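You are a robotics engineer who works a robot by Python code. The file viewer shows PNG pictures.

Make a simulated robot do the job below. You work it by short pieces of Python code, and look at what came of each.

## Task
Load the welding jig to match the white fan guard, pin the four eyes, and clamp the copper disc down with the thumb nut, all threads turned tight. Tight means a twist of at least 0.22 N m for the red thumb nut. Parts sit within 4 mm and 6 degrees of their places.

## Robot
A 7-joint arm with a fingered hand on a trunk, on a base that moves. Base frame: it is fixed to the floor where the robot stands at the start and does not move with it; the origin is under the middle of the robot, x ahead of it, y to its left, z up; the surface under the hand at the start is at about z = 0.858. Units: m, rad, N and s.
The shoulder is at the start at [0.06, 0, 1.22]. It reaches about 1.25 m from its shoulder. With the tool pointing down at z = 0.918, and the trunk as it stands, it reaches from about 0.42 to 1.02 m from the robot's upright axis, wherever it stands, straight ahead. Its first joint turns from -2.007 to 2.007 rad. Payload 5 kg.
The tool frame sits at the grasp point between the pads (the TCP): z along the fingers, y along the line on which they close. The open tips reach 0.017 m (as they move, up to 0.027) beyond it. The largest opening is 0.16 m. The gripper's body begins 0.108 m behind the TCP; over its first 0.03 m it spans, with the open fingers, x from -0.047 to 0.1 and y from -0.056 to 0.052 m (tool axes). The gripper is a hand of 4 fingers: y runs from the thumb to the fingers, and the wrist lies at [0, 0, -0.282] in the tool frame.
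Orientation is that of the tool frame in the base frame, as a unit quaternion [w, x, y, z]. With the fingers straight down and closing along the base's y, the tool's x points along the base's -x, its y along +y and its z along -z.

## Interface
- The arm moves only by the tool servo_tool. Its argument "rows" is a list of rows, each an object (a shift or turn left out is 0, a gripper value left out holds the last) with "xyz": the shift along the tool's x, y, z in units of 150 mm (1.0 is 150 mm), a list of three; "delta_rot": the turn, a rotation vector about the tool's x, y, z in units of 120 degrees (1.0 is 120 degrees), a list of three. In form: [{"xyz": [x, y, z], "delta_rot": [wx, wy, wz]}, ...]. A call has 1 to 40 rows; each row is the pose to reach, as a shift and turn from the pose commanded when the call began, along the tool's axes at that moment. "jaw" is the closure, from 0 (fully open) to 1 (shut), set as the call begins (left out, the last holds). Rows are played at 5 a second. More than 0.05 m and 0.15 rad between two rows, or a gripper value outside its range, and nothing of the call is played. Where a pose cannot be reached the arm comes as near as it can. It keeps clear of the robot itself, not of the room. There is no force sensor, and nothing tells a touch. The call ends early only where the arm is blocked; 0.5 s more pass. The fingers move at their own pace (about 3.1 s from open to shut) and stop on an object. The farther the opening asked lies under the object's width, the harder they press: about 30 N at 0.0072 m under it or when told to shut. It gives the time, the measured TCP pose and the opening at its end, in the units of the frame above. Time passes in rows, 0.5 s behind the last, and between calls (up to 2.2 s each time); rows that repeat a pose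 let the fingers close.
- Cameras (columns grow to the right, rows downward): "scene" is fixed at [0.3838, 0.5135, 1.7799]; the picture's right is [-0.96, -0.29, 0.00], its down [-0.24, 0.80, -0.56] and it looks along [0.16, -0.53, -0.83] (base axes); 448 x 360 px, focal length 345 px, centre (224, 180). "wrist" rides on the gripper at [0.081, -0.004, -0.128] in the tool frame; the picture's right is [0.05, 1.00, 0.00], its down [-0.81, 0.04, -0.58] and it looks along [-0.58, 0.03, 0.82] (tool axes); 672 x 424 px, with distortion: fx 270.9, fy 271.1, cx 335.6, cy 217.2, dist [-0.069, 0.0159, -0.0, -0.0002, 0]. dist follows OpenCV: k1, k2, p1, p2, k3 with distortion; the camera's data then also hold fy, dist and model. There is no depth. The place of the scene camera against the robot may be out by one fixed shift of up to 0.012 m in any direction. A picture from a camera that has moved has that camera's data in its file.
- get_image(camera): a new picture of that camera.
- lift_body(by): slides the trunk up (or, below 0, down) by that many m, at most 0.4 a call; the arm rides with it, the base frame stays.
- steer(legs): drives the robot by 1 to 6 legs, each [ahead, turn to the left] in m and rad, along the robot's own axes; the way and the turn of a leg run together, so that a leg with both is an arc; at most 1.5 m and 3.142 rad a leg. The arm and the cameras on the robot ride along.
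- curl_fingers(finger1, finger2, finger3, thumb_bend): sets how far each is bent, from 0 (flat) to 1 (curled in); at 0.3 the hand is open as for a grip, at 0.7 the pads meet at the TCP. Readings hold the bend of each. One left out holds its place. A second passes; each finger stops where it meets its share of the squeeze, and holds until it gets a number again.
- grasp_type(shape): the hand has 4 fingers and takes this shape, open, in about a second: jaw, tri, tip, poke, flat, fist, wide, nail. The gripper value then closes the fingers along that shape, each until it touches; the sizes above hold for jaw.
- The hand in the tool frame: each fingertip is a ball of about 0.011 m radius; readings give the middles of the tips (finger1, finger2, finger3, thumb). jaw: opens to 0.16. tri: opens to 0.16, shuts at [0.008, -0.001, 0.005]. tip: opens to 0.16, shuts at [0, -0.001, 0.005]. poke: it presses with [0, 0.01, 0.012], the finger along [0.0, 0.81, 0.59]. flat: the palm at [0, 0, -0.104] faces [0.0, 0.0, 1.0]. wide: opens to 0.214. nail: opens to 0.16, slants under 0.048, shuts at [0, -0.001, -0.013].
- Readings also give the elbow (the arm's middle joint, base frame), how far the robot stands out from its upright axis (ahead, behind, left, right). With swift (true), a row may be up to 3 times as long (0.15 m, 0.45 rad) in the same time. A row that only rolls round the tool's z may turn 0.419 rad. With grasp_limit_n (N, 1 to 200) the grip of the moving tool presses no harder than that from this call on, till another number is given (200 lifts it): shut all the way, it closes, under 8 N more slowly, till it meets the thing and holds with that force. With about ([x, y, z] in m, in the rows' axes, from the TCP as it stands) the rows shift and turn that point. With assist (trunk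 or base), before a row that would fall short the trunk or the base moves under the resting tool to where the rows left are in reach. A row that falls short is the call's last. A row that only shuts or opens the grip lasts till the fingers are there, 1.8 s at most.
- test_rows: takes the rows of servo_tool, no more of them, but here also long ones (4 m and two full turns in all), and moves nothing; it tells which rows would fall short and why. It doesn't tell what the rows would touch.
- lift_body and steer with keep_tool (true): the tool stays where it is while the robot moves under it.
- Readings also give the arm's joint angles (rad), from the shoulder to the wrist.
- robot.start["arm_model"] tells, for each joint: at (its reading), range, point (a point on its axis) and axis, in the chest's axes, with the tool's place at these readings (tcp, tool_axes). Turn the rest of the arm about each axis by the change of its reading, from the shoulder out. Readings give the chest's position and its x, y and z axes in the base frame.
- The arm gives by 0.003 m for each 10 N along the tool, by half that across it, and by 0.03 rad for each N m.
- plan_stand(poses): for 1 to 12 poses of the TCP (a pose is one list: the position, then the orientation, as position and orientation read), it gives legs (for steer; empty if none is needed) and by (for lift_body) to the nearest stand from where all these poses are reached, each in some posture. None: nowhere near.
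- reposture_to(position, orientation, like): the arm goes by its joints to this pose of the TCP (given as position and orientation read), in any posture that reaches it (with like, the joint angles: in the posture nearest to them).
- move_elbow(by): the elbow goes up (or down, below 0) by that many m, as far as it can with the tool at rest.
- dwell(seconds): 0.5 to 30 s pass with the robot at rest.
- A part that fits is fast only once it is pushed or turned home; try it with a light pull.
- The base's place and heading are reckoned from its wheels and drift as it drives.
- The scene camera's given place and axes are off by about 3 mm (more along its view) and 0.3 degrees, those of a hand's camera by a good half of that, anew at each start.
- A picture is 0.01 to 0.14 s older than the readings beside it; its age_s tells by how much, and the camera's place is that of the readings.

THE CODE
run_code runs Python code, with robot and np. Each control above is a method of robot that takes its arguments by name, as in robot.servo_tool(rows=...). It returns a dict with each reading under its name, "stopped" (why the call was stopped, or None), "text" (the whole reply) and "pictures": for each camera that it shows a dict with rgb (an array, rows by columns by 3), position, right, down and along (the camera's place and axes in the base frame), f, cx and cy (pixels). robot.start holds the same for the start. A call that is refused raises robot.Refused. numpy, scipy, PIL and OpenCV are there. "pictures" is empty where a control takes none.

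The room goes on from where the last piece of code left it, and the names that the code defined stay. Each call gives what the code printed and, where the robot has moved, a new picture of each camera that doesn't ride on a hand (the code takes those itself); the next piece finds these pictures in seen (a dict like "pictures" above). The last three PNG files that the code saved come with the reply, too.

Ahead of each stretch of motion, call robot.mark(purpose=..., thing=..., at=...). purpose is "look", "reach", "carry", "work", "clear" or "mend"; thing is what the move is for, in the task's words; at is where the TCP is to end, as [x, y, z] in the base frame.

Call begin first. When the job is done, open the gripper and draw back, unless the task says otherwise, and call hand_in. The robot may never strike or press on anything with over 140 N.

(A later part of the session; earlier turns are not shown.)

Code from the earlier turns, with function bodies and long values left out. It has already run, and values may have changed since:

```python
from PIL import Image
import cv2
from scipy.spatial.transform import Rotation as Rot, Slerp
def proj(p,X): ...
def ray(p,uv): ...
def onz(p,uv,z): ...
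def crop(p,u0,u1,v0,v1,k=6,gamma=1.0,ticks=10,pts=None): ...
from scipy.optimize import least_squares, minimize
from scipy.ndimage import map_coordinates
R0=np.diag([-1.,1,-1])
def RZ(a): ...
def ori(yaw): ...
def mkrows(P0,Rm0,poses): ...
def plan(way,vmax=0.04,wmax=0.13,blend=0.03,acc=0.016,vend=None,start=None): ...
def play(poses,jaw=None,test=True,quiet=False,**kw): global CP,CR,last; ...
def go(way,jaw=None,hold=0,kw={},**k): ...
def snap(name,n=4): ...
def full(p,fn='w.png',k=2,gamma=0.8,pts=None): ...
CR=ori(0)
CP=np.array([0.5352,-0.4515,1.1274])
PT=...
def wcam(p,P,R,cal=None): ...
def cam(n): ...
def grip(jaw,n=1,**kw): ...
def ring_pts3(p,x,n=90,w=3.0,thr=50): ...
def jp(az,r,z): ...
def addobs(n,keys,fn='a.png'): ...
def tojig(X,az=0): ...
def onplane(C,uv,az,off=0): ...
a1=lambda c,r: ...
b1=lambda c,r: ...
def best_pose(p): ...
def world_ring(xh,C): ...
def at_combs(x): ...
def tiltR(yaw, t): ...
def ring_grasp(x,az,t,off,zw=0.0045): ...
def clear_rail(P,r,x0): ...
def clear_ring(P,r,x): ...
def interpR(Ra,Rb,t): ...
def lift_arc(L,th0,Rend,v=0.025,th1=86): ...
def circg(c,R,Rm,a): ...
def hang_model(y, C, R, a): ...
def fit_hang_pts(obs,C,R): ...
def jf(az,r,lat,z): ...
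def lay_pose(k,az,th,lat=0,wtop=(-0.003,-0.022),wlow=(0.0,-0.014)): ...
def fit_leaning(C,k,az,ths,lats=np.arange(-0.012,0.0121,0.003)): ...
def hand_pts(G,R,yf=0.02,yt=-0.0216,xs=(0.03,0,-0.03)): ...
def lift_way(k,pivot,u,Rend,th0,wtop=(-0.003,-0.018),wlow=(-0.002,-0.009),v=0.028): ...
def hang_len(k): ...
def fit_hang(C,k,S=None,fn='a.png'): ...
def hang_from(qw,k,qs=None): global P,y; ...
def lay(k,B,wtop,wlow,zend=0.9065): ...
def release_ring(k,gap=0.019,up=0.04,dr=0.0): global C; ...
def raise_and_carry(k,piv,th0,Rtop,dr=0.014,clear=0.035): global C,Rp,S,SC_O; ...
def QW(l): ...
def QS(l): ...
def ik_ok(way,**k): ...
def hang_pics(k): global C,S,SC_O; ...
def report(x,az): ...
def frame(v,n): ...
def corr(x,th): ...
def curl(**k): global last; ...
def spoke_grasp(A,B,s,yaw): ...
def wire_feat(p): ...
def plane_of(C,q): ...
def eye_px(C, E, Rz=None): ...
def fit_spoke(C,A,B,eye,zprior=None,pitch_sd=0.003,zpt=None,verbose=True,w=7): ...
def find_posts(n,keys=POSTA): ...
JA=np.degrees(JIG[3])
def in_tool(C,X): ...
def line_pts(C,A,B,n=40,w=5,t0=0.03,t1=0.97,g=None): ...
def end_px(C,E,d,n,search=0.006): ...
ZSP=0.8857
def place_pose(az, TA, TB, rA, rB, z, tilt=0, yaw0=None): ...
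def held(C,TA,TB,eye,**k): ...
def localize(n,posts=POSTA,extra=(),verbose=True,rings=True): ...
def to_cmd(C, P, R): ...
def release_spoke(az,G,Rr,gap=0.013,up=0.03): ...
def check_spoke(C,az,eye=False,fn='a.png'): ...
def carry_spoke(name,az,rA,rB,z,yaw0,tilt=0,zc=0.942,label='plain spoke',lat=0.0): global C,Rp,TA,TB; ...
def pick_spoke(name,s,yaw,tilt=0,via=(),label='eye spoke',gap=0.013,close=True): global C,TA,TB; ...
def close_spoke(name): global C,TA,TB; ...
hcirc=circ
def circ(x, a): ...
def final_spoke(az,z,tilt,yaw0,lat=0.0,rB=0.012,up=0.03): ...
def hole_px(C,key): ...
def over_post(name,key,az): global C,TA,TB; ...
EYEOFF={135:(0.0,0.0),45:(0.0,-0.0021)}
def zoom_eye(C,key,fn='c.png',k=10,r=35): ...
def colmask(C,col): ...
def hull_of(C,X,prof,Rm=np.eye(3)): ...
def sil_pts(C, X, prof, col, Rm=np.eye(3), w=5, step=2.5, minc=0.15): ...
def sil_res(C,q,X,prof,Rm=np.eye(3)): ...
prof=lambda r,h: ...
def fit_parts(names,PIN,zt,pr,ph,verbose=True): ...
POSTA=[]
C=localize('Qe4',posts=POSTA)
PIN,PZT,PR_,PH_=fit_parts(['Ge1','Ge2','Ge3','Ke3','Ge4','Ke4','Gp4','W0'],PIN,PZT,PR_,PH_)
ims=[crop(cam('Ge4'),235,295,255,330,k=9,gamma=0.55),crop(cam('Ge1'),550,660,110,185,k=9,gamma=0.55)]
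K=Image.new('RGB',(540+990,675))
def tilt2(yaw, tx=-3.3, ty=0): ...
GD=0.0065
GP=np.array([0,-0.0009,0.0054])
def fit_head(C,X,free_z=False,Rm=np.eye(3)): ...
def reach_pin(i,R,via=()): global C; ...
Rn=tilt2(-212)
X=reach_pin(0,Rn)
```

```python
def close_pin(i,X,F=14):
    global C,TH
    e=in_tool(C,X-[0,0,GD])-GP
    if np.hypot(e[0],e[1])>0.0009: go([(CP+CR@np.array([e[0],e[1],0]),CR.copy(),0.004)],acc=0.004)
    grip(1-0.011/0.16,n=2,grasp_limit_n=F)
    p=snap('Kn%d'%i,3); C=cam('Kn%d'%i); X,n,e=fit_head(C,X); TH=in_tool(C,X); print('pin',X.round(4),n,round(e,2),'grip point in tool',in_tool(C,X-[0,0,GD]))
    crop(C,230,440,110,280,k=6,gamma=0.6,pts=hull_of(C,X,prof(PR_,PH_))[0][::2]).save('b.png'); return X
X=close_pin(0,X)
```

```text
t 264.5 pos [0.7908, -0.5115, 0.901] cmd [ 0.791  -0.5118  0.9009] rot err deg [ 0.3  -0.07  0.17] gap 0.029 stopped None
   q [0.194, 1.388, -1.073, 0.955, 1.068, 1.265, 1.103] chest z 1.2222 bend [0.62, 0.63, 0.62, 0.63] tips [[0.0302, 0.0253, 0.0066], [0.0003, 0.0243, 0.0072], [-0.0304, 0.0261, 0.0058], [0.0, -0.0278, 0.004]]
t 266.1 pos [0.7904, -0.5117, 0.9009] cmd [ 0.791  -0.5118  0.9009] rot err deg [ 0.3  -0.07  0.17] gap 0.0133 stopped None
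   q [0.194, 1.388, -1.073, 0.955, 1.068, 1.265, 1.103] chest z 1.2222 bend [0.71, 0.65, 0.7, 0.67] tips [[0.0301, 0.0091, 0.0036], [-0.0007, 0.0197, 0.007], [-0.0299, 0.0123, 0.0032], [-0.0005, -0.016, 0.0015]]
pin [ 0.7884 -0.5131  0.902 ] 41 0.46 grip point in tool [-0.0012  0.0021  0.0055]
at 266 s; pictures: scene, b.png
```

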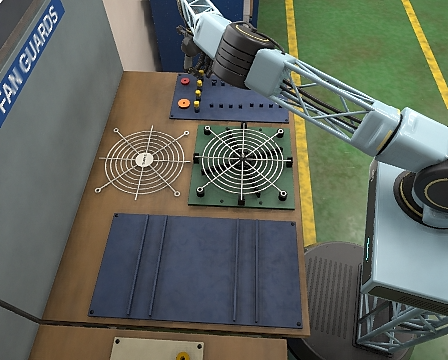

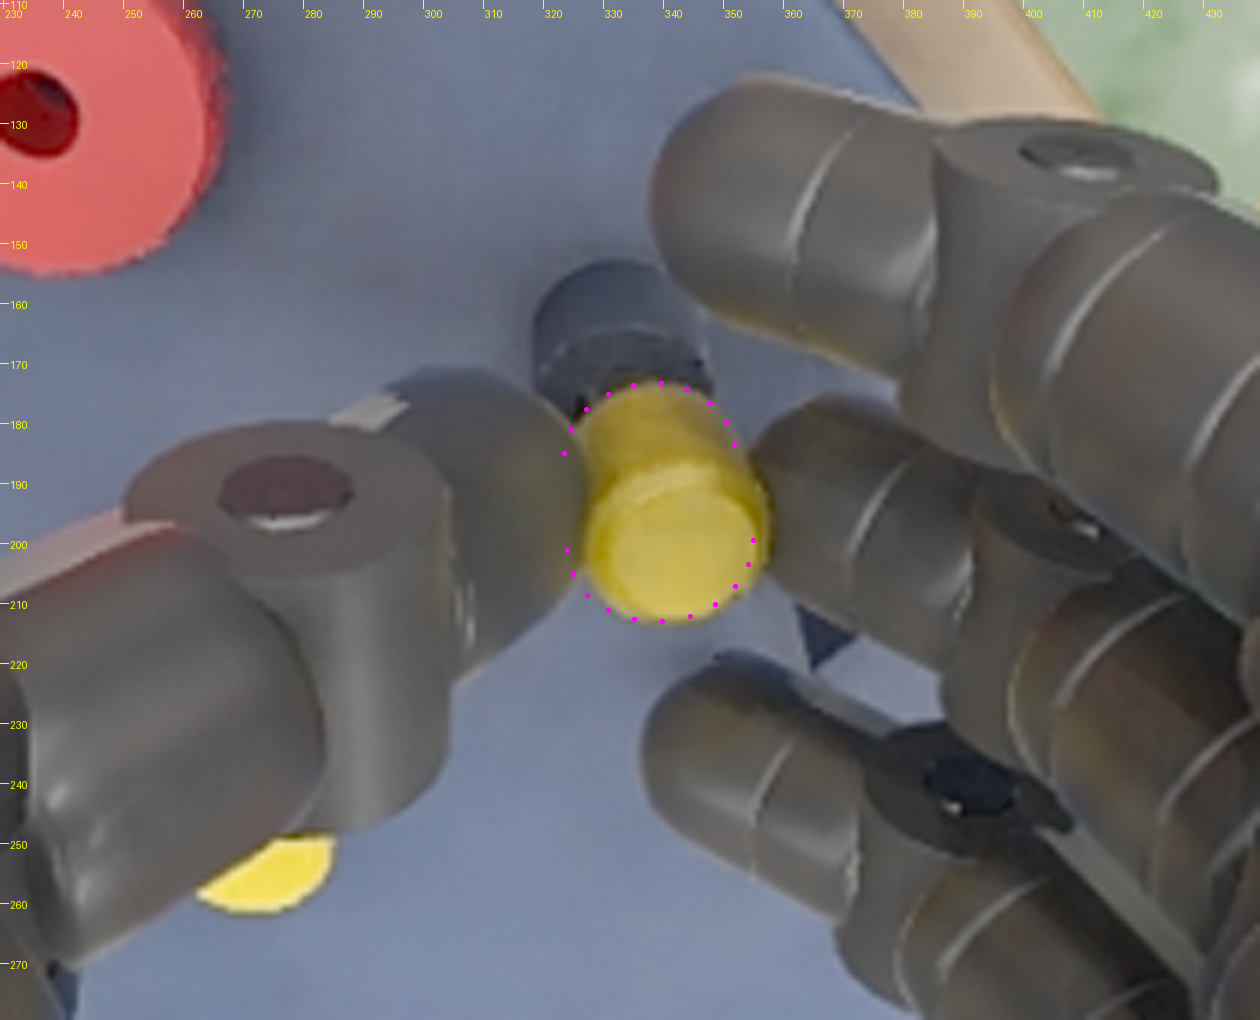

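```python
def Rtilt(a,b): return Rot.from_rotvec([a,b,0]).as_matrix()
def top_pts(C,X,Rm,r=0.0072):
    # edge of the bright top face, on the camera side
    g=cv2.GaussianBlur(C['rgb'][...,2].astype(np.float32),(0,0),0.6); out=[]
    for a in np.linspace(0,2*np.pi,28,endpoint=False):
        u=np.array([np.cos(a),np.sin(a),0]); rr=np.arange(r-0.0015,r+0.0015,0.0001); q=proj(C,X+(rr[:,None]*u)@Rm.T); v=map_coordinates(g,q.T[::-1],order=1); d=-np.gradient(v); i=d.argmax()
        if 1<i<len(rr)-2 and d[i]>1.0: out.append(q[i])
    return np.array(out)
def fit_pin(C,X,rv=(0,0),zs=0.0003,verbose=True):
    x=np.r_[X,rv]; Z=X[2]
    for it in range(3):
        Rm=Rtilt(*x[3:]); q=sil_pts(C,x[:3],prof(PR_,PH_),'y',Rm=Rm,w=4 if it==0 else 2.5,step=1.5)
        r=least_squares(lambda y:np.r_[sil_res(C,q,y[:3],prof(PR_,PH_),Rtilt(*y[3:])),(y[2]-Z)/zs*0.3,y[3:]/0.2*0.3],x,x_scale=[1e-3]*3+[.05]*2,loss='cauchy',f_scale=0.4); x=r.x
    if verbose: print('pin top',x[:3].round(4),'lean deg',np.degrees(x[3:]).round(1),len(q),np.median(abs(r.fun)).round(2))
    return x,q
x,q=fit_pin(C,X+CR[:,1]*0.001); ax=Rtilt(*x[3:])[:,2]; print('top in tool',in_tool(C,x[:3]),'axis (down) in tool',(C['R'].T@-ax).round(3),'tip',(x[:3]-0.044*ax).round(4))
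crop(C,300,380,145,225,k=12,gamma=0.6,pts=np.vstack([hull_of(C,x[:3],prof(PR_,PH_),Rtilt(*x[3:]))[0][::2]])).save('a.png')
crop(C,300,380,145,225,k=12,gamma=0.6,pts=q).save('b.png')
```

```text
pin top [ 0.7889 -0.5155  0.9043] lean deg [ 7.6 -1.4] 71 0.12
top in tool [ 0.0005  0.0043 -0.0032] axis (down) in tool [-0.049 -0.176  0.983] tip [ 0.79   -0.5097  0.8607]
at 266 s; pictures: a.png, b.png
```

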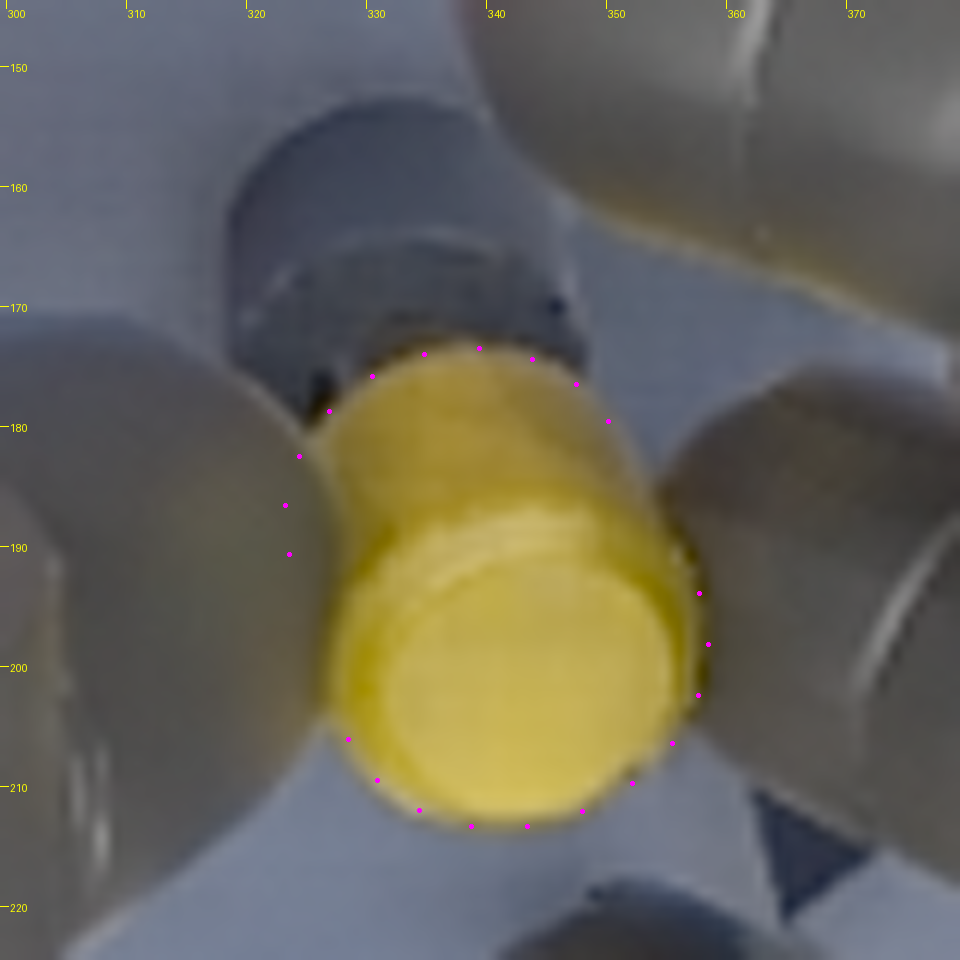

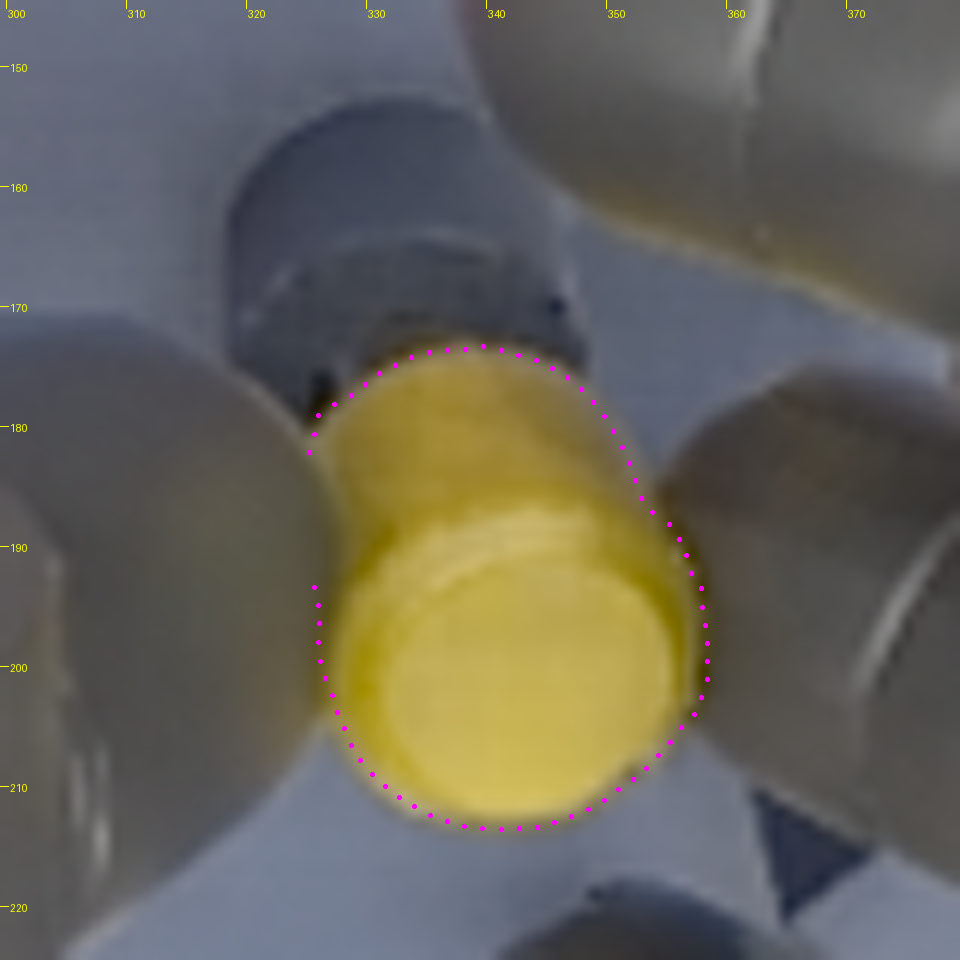

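```python
PL=0.044
def upright(yaw,axt):
    # hand attitude at this yaw that makes the tool-frame direction axt point straight down
    R=ori(yaw); a=R@axt/np.linalg.norm(axt); v=np.cross(a,[0,0,-1.]); s=np.linalg.norm(v); return (Rot.from_rotvec(v/s*np.arcsin(s)).as_matrix() if s>1e-9 else np.eye(3))@R
def eye_xy(key,az): return PT[key][:2]+(RZ(JA+az)@np.r_[EYEOFF[az],0])[:2]
def carry_pin(key,az,yaw,TT,axt,zc=0.957,ztip=0.8945,via=()):
    R=upright(yaw,axt); G=np.r_[(eye_xy(key,az)+PT[key][:2])/2,ztip]-R@TT
    robot.mark(purpose='carry',thing='yellow pin',at=G.tolist())
    D=np.linalg.norm((G-CP)[:2]); f=lambda s:CP[:2]+(G-CP)[:2]*s/D
    go([(CP+[0,0,0.032],CR.copy(),0.012),(np.r_[f(0.02),zc],interpR(CR,R,0.04),0.03)]+list(via)+[(np.r_[f(D-0.012),zc],R,0.038),(G,R,0.012)],acc=0.011,blend=0.025,wmax=0.135)
TH=np.array([0.0,0.0042,-0.0015]); AXT=np.array([-0.02,-0.17,0.985]); TT=TH+PL*AXT
carry_pin('post_fr',-45,-212,TT,AXT)
p=snap('Pn0',4); C=localize('Pn0',posts=[]); full(C,'b.png',gamma=0.6)
crop(C,290,380,120,225,k=11,gamma=0.6,pts=np.vstack([proj(C,hcirc(PT['post_fr'],0.0128,16)),proj(C,C['P']+C['R']@TT)])).save('a.png')
```

```text
t 269.6 pos [0.6815, -0.2519, 0.9357] cmd [ 0.6825 -0.2511  0.9363] rot err deg [0.35 0.05 0.17] gap 0.011 stopped None
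   q [-0.436, 1.162, -1.157, 1.77, 1.063, 1.009, 1.035] chest z 1.2205 bend [0.69, 0.66, 0.68, 0.67] tips [[0.0301, 0.0129, 0.0056], [0.001, 0.0172, 0.007], [-0.0301, 0.0152, 0.0061], [-0.0004, -0.0187, 0.0038]]
loc Pn0 posts 0 ring pts 102 d [ 0.1  0.2 -0.1  0.1 -0.3 -0.3] res [] true-cmd [-0.4 -0.1 -0.3]
at 270 s; pictures: scene, b.png, a.png
```

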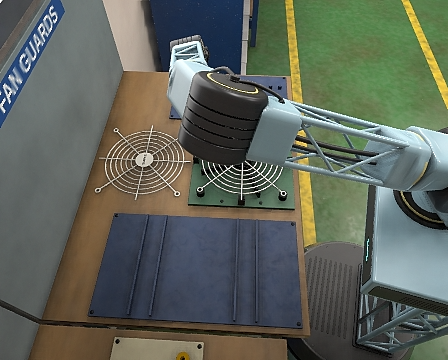

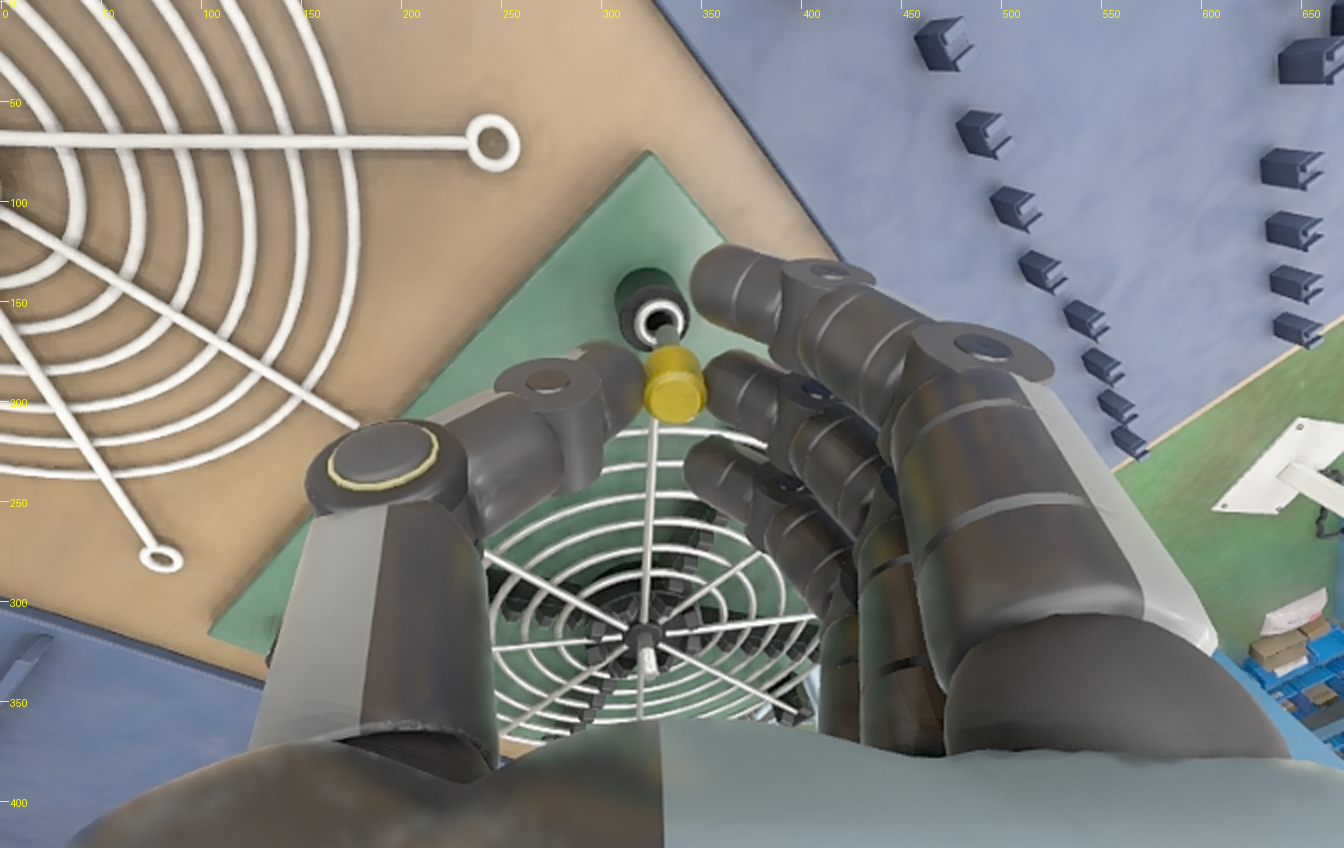

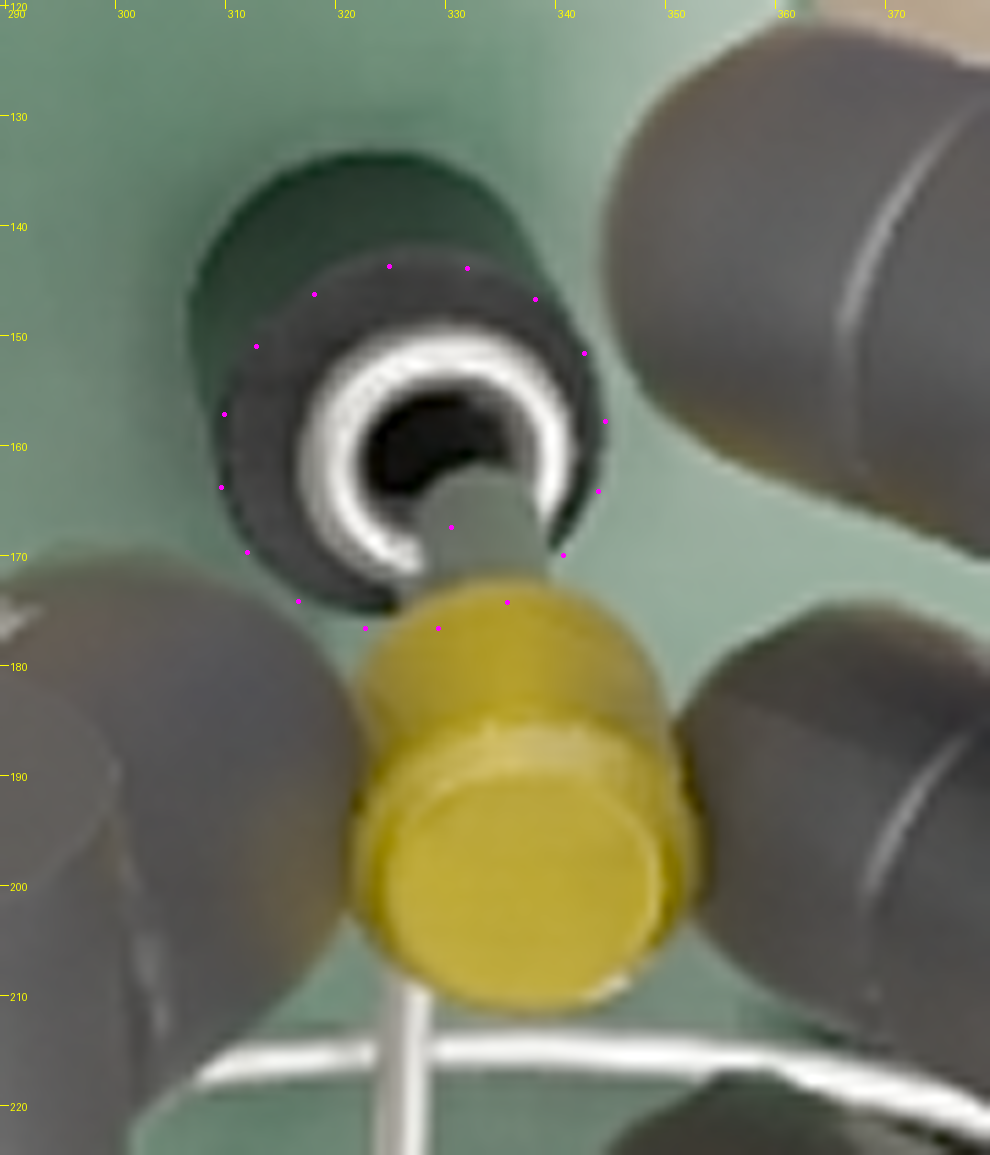

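```python
def pin_pose(C,top_uv,tip_uv,ztop=None,w_px=None):
    # top face centre and tip centre in the picture -> tool-frame top and axis
    T=wcam(C,np.zeros(3),R0); o=R0@T['position']; a=R0@ray(T,np.array(top_uv,float)); b=R0@ray(T,np.array(tip_uv,float))
    top=o+a*(ztop-o[2])/a[2]; w=o-top; bb=b@w; t=-bb+np.sqrt(bb*bb-(w@w-PL*PL)); tip=o+b*t
    return top,tip,(tip-top)/PL
for zt in (-0.002,-0.001,0.0):
    top,tip,ax=pin_pose(C,(337.0,200.3),(333.3,167.0),zt); print(zt,top.round(4),tip.round(4),np.degrees(ax[:2]).round(1))
C0=cam('Gn0'); print('before grip',in_tool(C0,np.array([0.7906,-0.512,0.902])),proj(C0,np.array([0.7906,-0.512,0.902])))
ims=[crop(cam(n),305,365,150,220,k=9,gamma=0.7) for n in ('Gn0','Kn0','Pn0')]; K=Image.new('RGB',(540*3,630)); [K.paste(im,(540*i,0)) for i,im in enumerate(ims)]; K.save('a.png')
```

```text
-0.002 [-0.      0.0008 -0.002 ] [-0.0005 -0.0014  0.0419] [-0.6 -2.8]
-0.001 [-0.0006  0.0008 -0.001 ] [-0.001  -0.0014  0.0429] [-0.4 -2.8]
0.0 [-0.0012  0.0009  0.    ] [-0.0014 -0.0013  0.0439] [-0.2 -2.9]
before grip [ 0.0012 -0.0015 -0.0012] [333.07197735 197.45255249]
at 270 s; pictures: a.png
```

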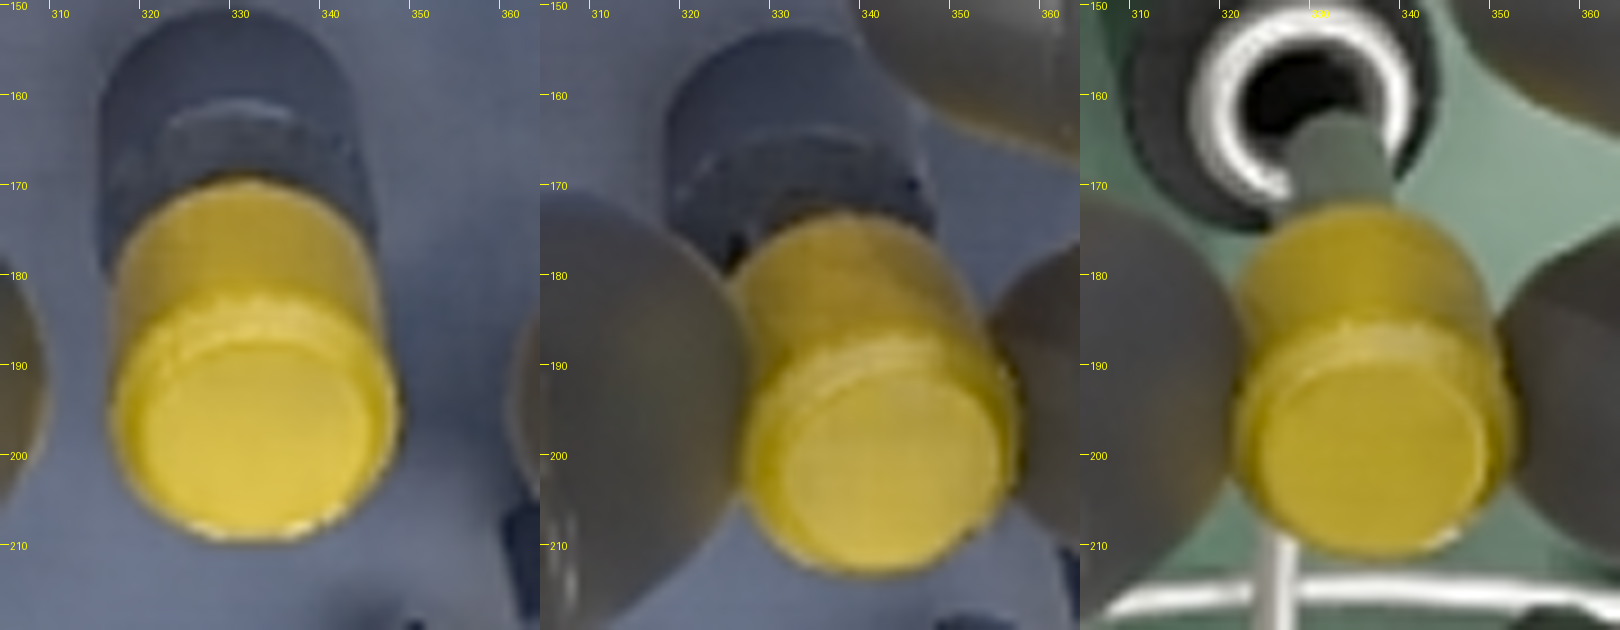

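```python
def from_box(C,X,r,box):
    # shift X (level) so that the picture of its circle of radius r has this box centre
    X=np.array(X,float)
    for i in range(3):
        q=proj(C,hcirc(X,r,72)); c=(q.min(0)+q.max(0))/2; X=onz(C,proj(C,X)+np.array(box)-c,X[2])
    return X
top,TT,AXT=pin_pose(C,(337.0,200.3),(333.3,167.0),-0.0012)
H=from_box(C,PT['post_fr'],0.0128,(326.9,158.5)); E=from_box(C,np.r_[PT['post_fr'][:2],ZSP],0.009,(329.05,161.0))
print('hole',tojig(H,-45),'eye',tojig(E,-45),'tip now',tojig(C['P']+C['R']@TT,-45))
def tip_pose(C,xy,z,yaw):
    R=upright(yaw,AXT); return to_cmd(C,np.r_[xy,z]-R@TT,R)
M=(H[:2]+E[:2])/2
P1,R1=tip_pose(C,M,0.8898,-212); print(P1-CP)
go([(P1,R1,0.008)],acc=0.006,wmax=0.06)
p=snap('P2n0',4); Cold=C; C=cam('P2n0')
crop(C,290,380,120,225,k=11,gamma=0.6,pts=np.vstack([proj(C,hcirc(H,0.0128,16)),proj(C,C['P']+C['R']@TT)])).save('a.png')
```

```text
hole [1.812e-01 1.000e-04 8.832e-01] eye [ 0.1806 -0.001   0.8857] tip now [ 0.1797 -0.0028  0.8936]
[ 1.68399254e-05 -3.06381824e-03 -3.46165195e-03]
t 272.1 pos [0.6829, -0.2539, 0.9333] cmd [ 0.6825 -0.2542  0.9328] rot err deg [-0.   -0.08 -0.  ] gap 0.0109 stopped None
   q [-0.368, 1.114, -1.105, 1.78, 1.117, 1.021, 0.962] chest z 1.2205 bend [0.69, 0.66, 0.67, 0.67] tips [[0.0294, 0.0144, 0.0064], [0.001, 0.0172, 0.007], [-0.03, 0.0163, 0.0061], [0.0001, -0.0192, 0.0049]]
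at 272 s; pictures: scene, a.png
```

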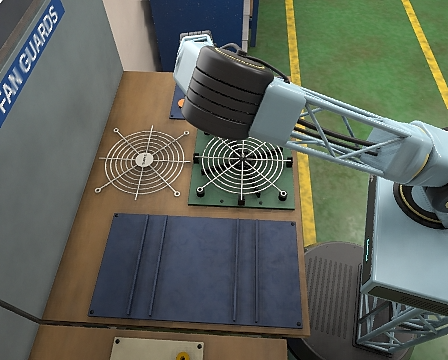

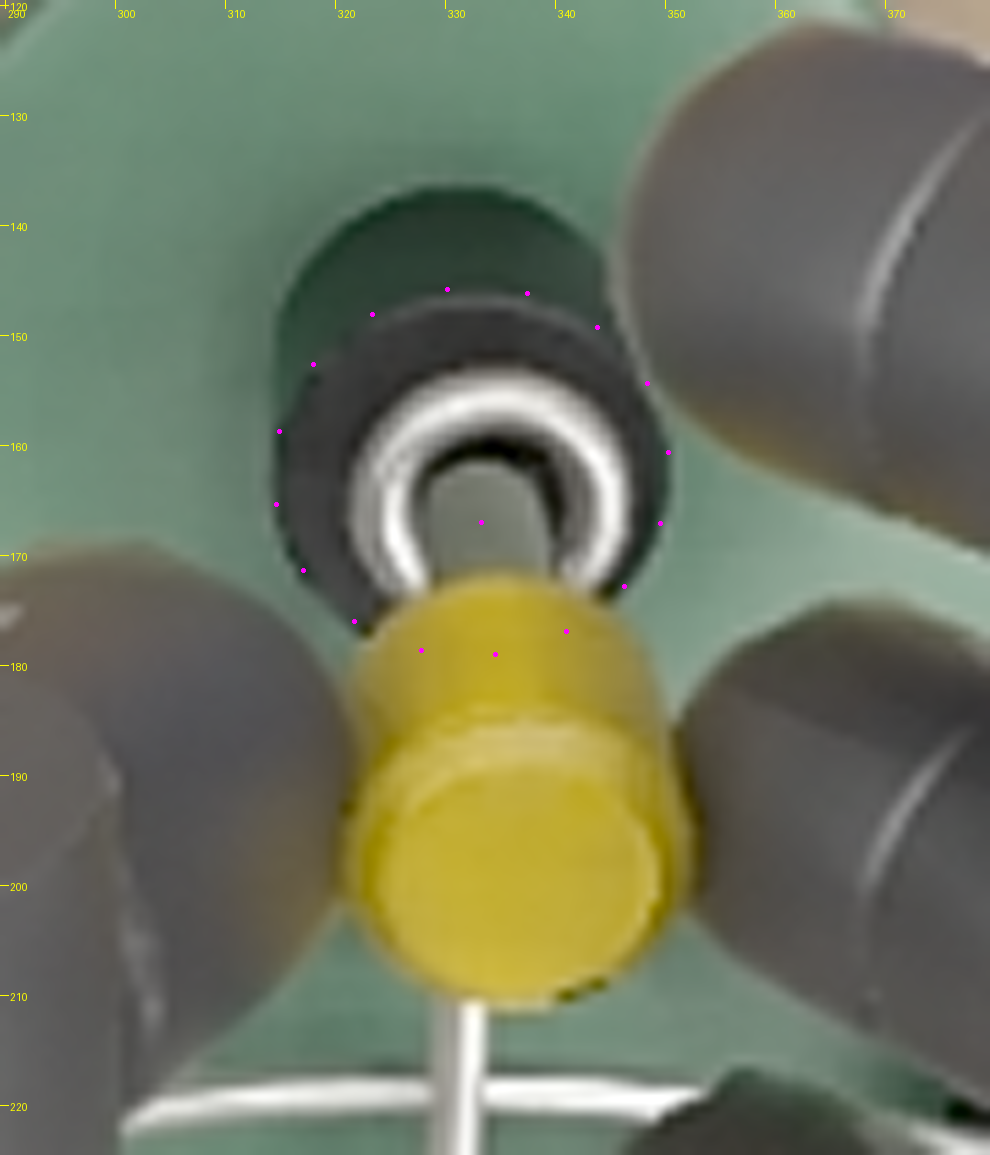

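```python
top,TT,AXT=pin_pose(C,(336.5,200.0),(333.2,166.7),-0.0012)
H=from_box(C,PT['post_fr'],0.0128,(332.3,163.0)); E=from_box(C,np.r_[PT['post_fr'][:2],ZSP],0.009,(334.0,165.2))
print('hole',tojig(H,-45),'eye',tojig(E,-45),'tip now',tojig(C['P']+C['R']@TT,-45))
Tn=C['P']+C['R']@TT
def tipgo(xy,z): return CP+np.r_[xy,z]-Tn
robot.mark(purpose='work',thing='yellow pin',at=tipgo(H[:2],0.8617).tolist())
M=(H[:2]+E[:2])/2; way=[(tipgo(M,0.8865),CR.copy(),0.004),(tipgo(H[:2],0.8838),CR.copy(),0.003),(tipgo(H[:2],0.875),CR.copy(),0.005)]; P_in=tipgo(H[:2],0.875)
go(way,acc=0.004,blend=0.002)
p=snap('P3n0',4); C=cam('P3n0')
crop(C,290,380,120,225,k=11,gamma=0.6,pts=np.vstack([proj(C,hcirc(H,0.0128,16)),proj(C,C['P']+C['R']@top)])).save('a.png')
```

```text
hole [1.808e-01 2.000e-04 8.832e-01] eye [ 0.1804 -0.0009  0.8857] tip now [ 0.1816 -0.      0.8905]
t 273.4 pos [0.681, -0.2535, 0.919] cmd [ 0.6819 -0.2536  0.9174] rot err deg [-0.   -0.08 -0.  ] gap 0.0109 stopped None
   q [-0.363, 1.134, -1.093, 1.782, 1.141, 1.009, 0.949] chest z 1.2202 bend [0.69, 0.66, 0.67, 0.67] tips [[0.0294, 0.0144, 0.0064], [0.001, 0.0172, 0.007], [-0.03, 0.0163, 0.0061], [0.0001, -0.0192, 0.0049]]
at 273 s; pictures: scene, a.png
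```

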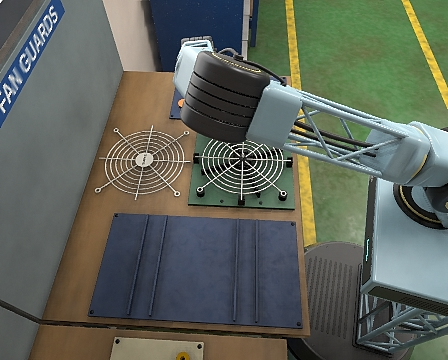

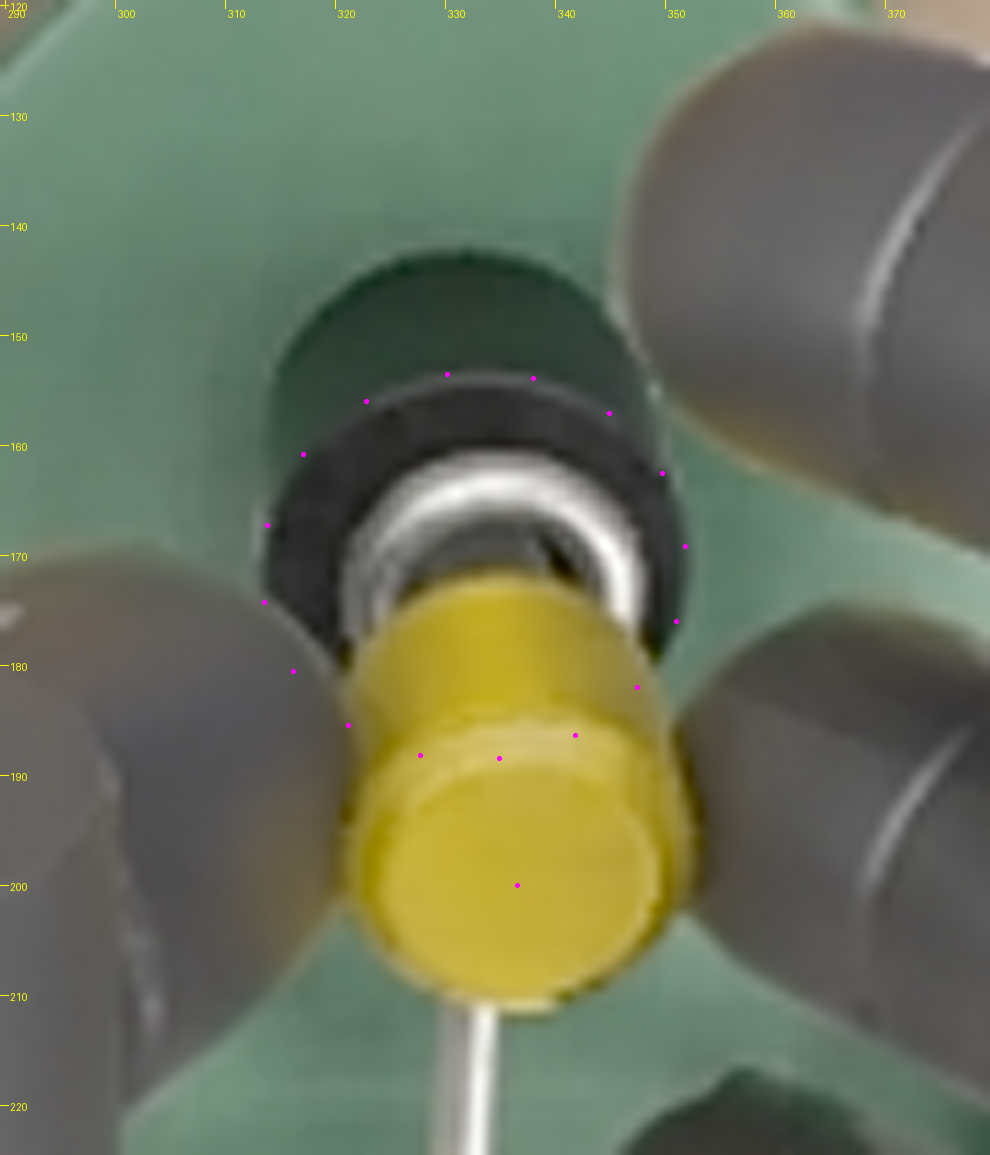

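```python
go([(P_in+[0,0,0.8587-0.875],CR.copy(),0.005)],acc=0.004,hold=1)
p=snap('P4n0',4); C=cam('P4n0')
def pin_img(names,fn='a.png',box=(300,370,140,220),k=7):
    ims=[crop(cam(n),*box,k=k,gamma=0.65) for n in names]; K=Image.new('RGB',(ims[0].width*len(ims),ims[0].height)); [K.paste(im,(im.width*i,0)) for i,im in enumerate(ims)]; K.save(fn)
pin_img(['P3n0','P4n0'],k=10)
```

```text
t 274.7 pos [0.6809, -0.253, 0.9023] cmd [ 0.6819 -0.2536  0.9011] rot err deg [ 0.03  0.03 -0.01] gap 0.0109 stopped None
   q [-0.354, 1.148, -1.07, 1.78, 1.155, 0.99, 0.944] chest z 1.2201 bend [0.69, 0.66, 0.67, 0.67] tips [[0.0294, 0.0144, 0.0064], [0.001, 0.0172, 0.007], [-0.03, 0.0163, 0.0061], [0.0001, -0.0192, 0.0049]]
at 275 s; pictures: scene, a.png
```

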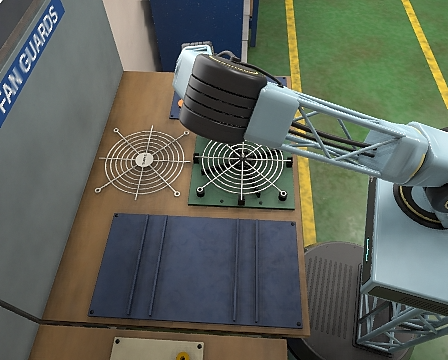

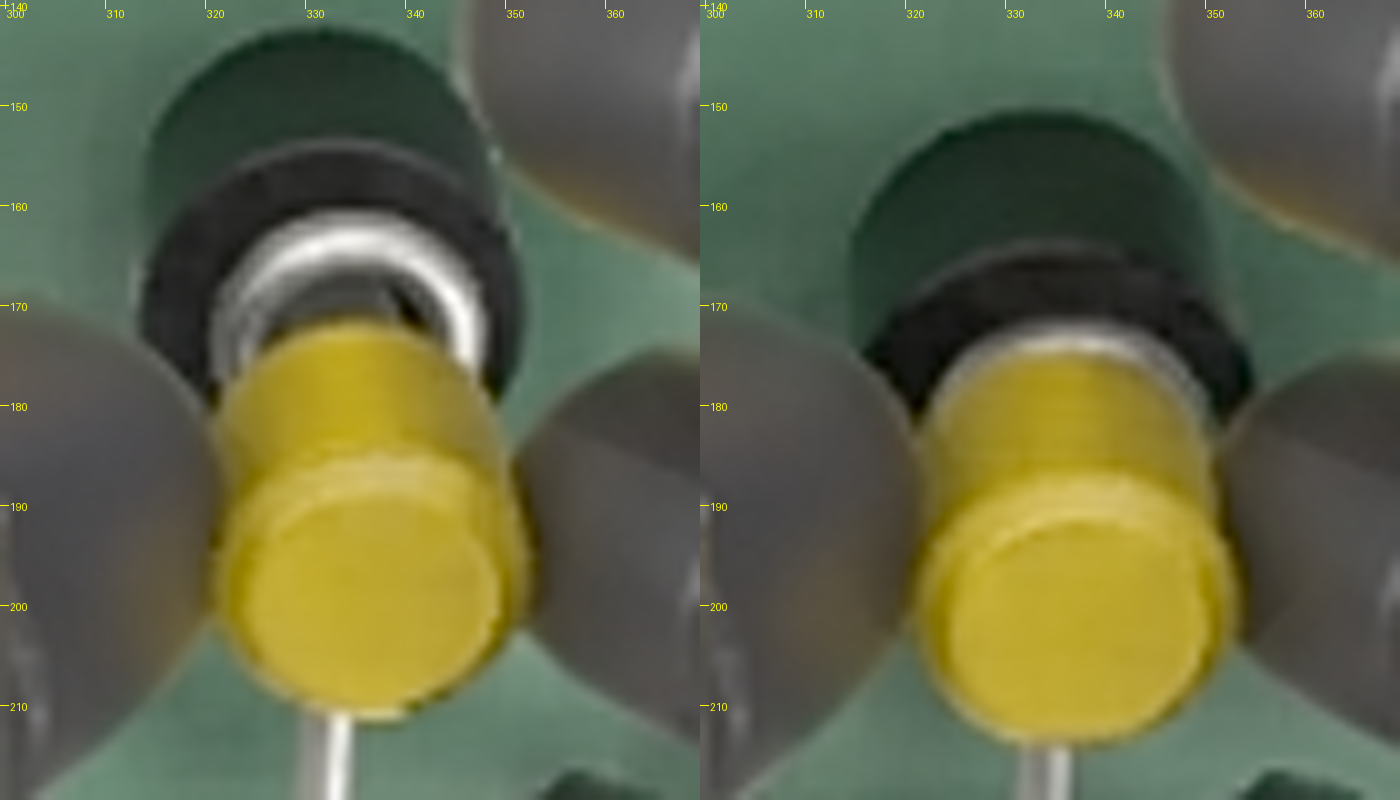

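```python
P_home=CP.copy()
go([(CP+[0,0,0.0035],CR.copy(),0.003)],acc=0.004,hold=1)
p=snap('P5n0',4); C=cam('P5n0'); pin_img(['P4n0','P5n0'],k=10)
```

```text
t 275.4 pos [0.6823, -0.2541, 0.9045] cmd [ 0.6819 -0.2536  0.9046] rot err deg [-0.   -0.08 -0.  ] gap 0.0108 stopped None
   q [-0.356, 1.145, -1.073, 1.78, 1.152, 0.991, 0.946] chest z 1.2202 bend [0.69, 0.66, 0.67, 0.67] tips [[0.0294, 0.0144, 0.0064], [-0.0001, 0.0175, 0.0074], [-0.03, 0.0163, 0.0061], [0.0001, -0.0192, 0.0049]]
at 276 s; pictures: scene, a.png
```

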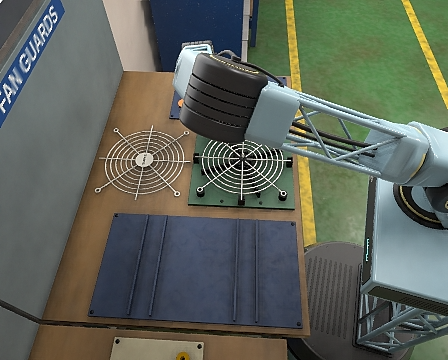

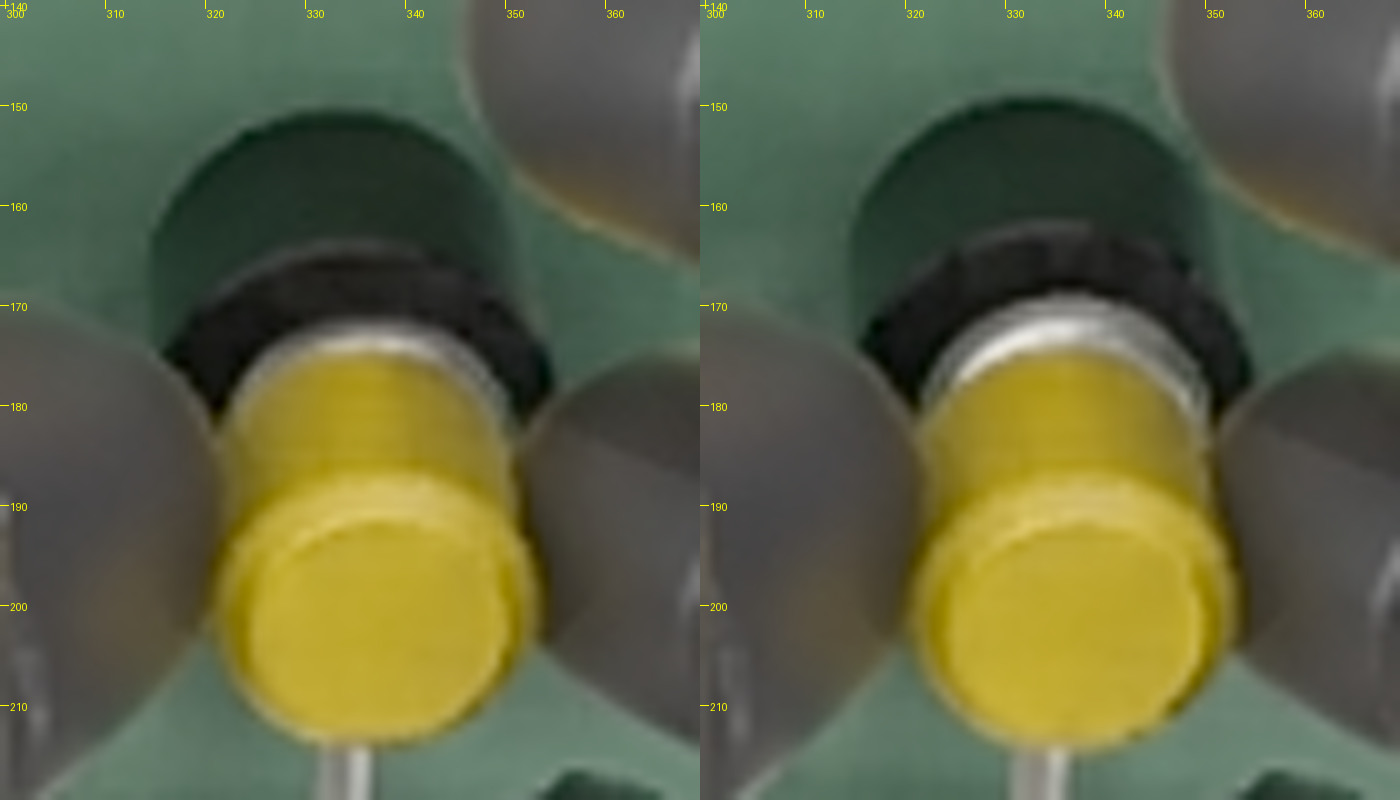

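```python
robot.mark(purpose='work',thing='yellow pin',at=(P_home+[0,0,0.014]).tolist())
go([(P_home+[0,0,0.0005],CR.copy(),0.003)],acc=0.004)
Pa=P_home+[0,0,0.0245]+CR[:,1]*np.array([1,1,0])*0.0012
play([(CP.copy(),CR.copy())]*2+plan([(Pa,CR.copy(),0.012)],acc=0.008),jaw=1-0.026/0.16)
p=snap('P6n0',4); pin_img(['P4n0','P6n0'],k=10)
C=cam('P6n0'); print(fit_head(C,np.r_[H[:2],0.9057]))
```

```text
t 276.3 pos [0.6815, -0.2535, 0.9022] cmd [ 0.6819 -0.2536  0.9016] rot err deg [-0.   -0.08 -0.  ] gap 0.0108 stopped None
   q [-0.354, 1.147, -1.068, 1.78, 1.155, 0.988, 0.944] chest z 1.2202 bend [0.69, 0.66, 0.67, 0.67] tips [[0.0294, 0.0144, 0.0064], [-0.0001, 0.0175, 0.0074], [-0.03, 0.0163, 0.0061], [0.0001, -0.0192, 0.0049]]
t 279.0 pos [0.6799, -0.2548, 0.9257] cmd [ 0.6812 -0.2546  0.9256] rot err deg [-0.   -0.08 -0.  ] gap 0.027 stopped None
   q [-0.367, 1.124, -1.101, 1.785, 1.131, 1.016, 0.951] chest z 1.2203 bend [0.64, 0.64, 0.64, 0.63] tips [[0.0303, 0.0236, 0.0064], [0.0006, 0.0227, 0.0059], [-0.0305, 0.024, 0.0059], [0.0002, -0.0261, 0.004]]
(array([ 0.68083447, -0.25309033,  0.90569713]), 49, np.float64(0.2904255930927562))
at 279 s; pictures: scene, a.png
```

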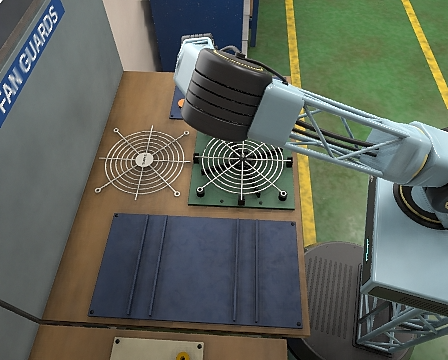

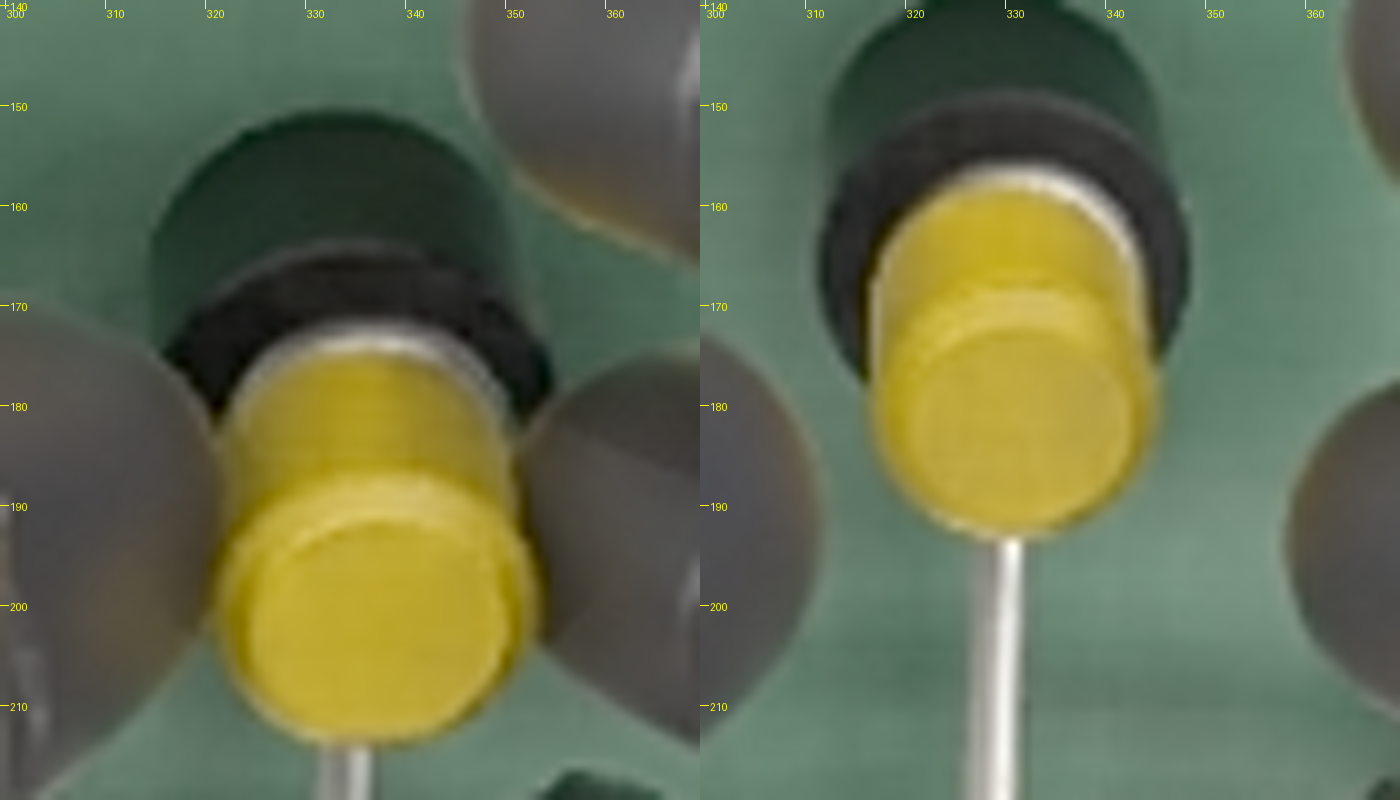

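```python
Xp=np.array([0.6808,-0.2531,0.9057]); print(in_tool(C,Xp))
off=C['R']@np.array([0,-0.001,0.0165]); Pp=CP+(Xp-off-C['P']); print(Pp)
play([(CP.copy(),CR.copy())]*2+plan([(Pp-[0,0,0.007],CR.copy(),0.003)],acc=0.004)+[(Pp-[0,0,0.007],CR.copy())],jaw=1-0.002/0.16)
p=snap('P7n0',4); pin_img(['P6n0','P7n0'],k=10)
```

```text
[-0.0006 -0.0027  0.0198]
[ 0.68164115 -0.25296514  0.92221778]
t 281.6 pos [0.6819, -0.2542, 0.923] cmd [ 0.6816 -0.253   0.9152] rot err deg [-0.18 -0.27  0.  ] gap 0.0 stopped None
   q [-0.365, 1.126, -1.094, 1.784, 1.134, 1.007, 0.953] chest z 1.2199 bend [0.73, 0.7, 0.74, 0.71] tips [[0.0303, 0.0023, 0.0032], [0.0, 0.0099, 0.0071], [-0.0297, -0.0015, 0.0029], [-0.0004, -0.0089, 0.0027]]
at 282 s; pictures: scene, a.png
```

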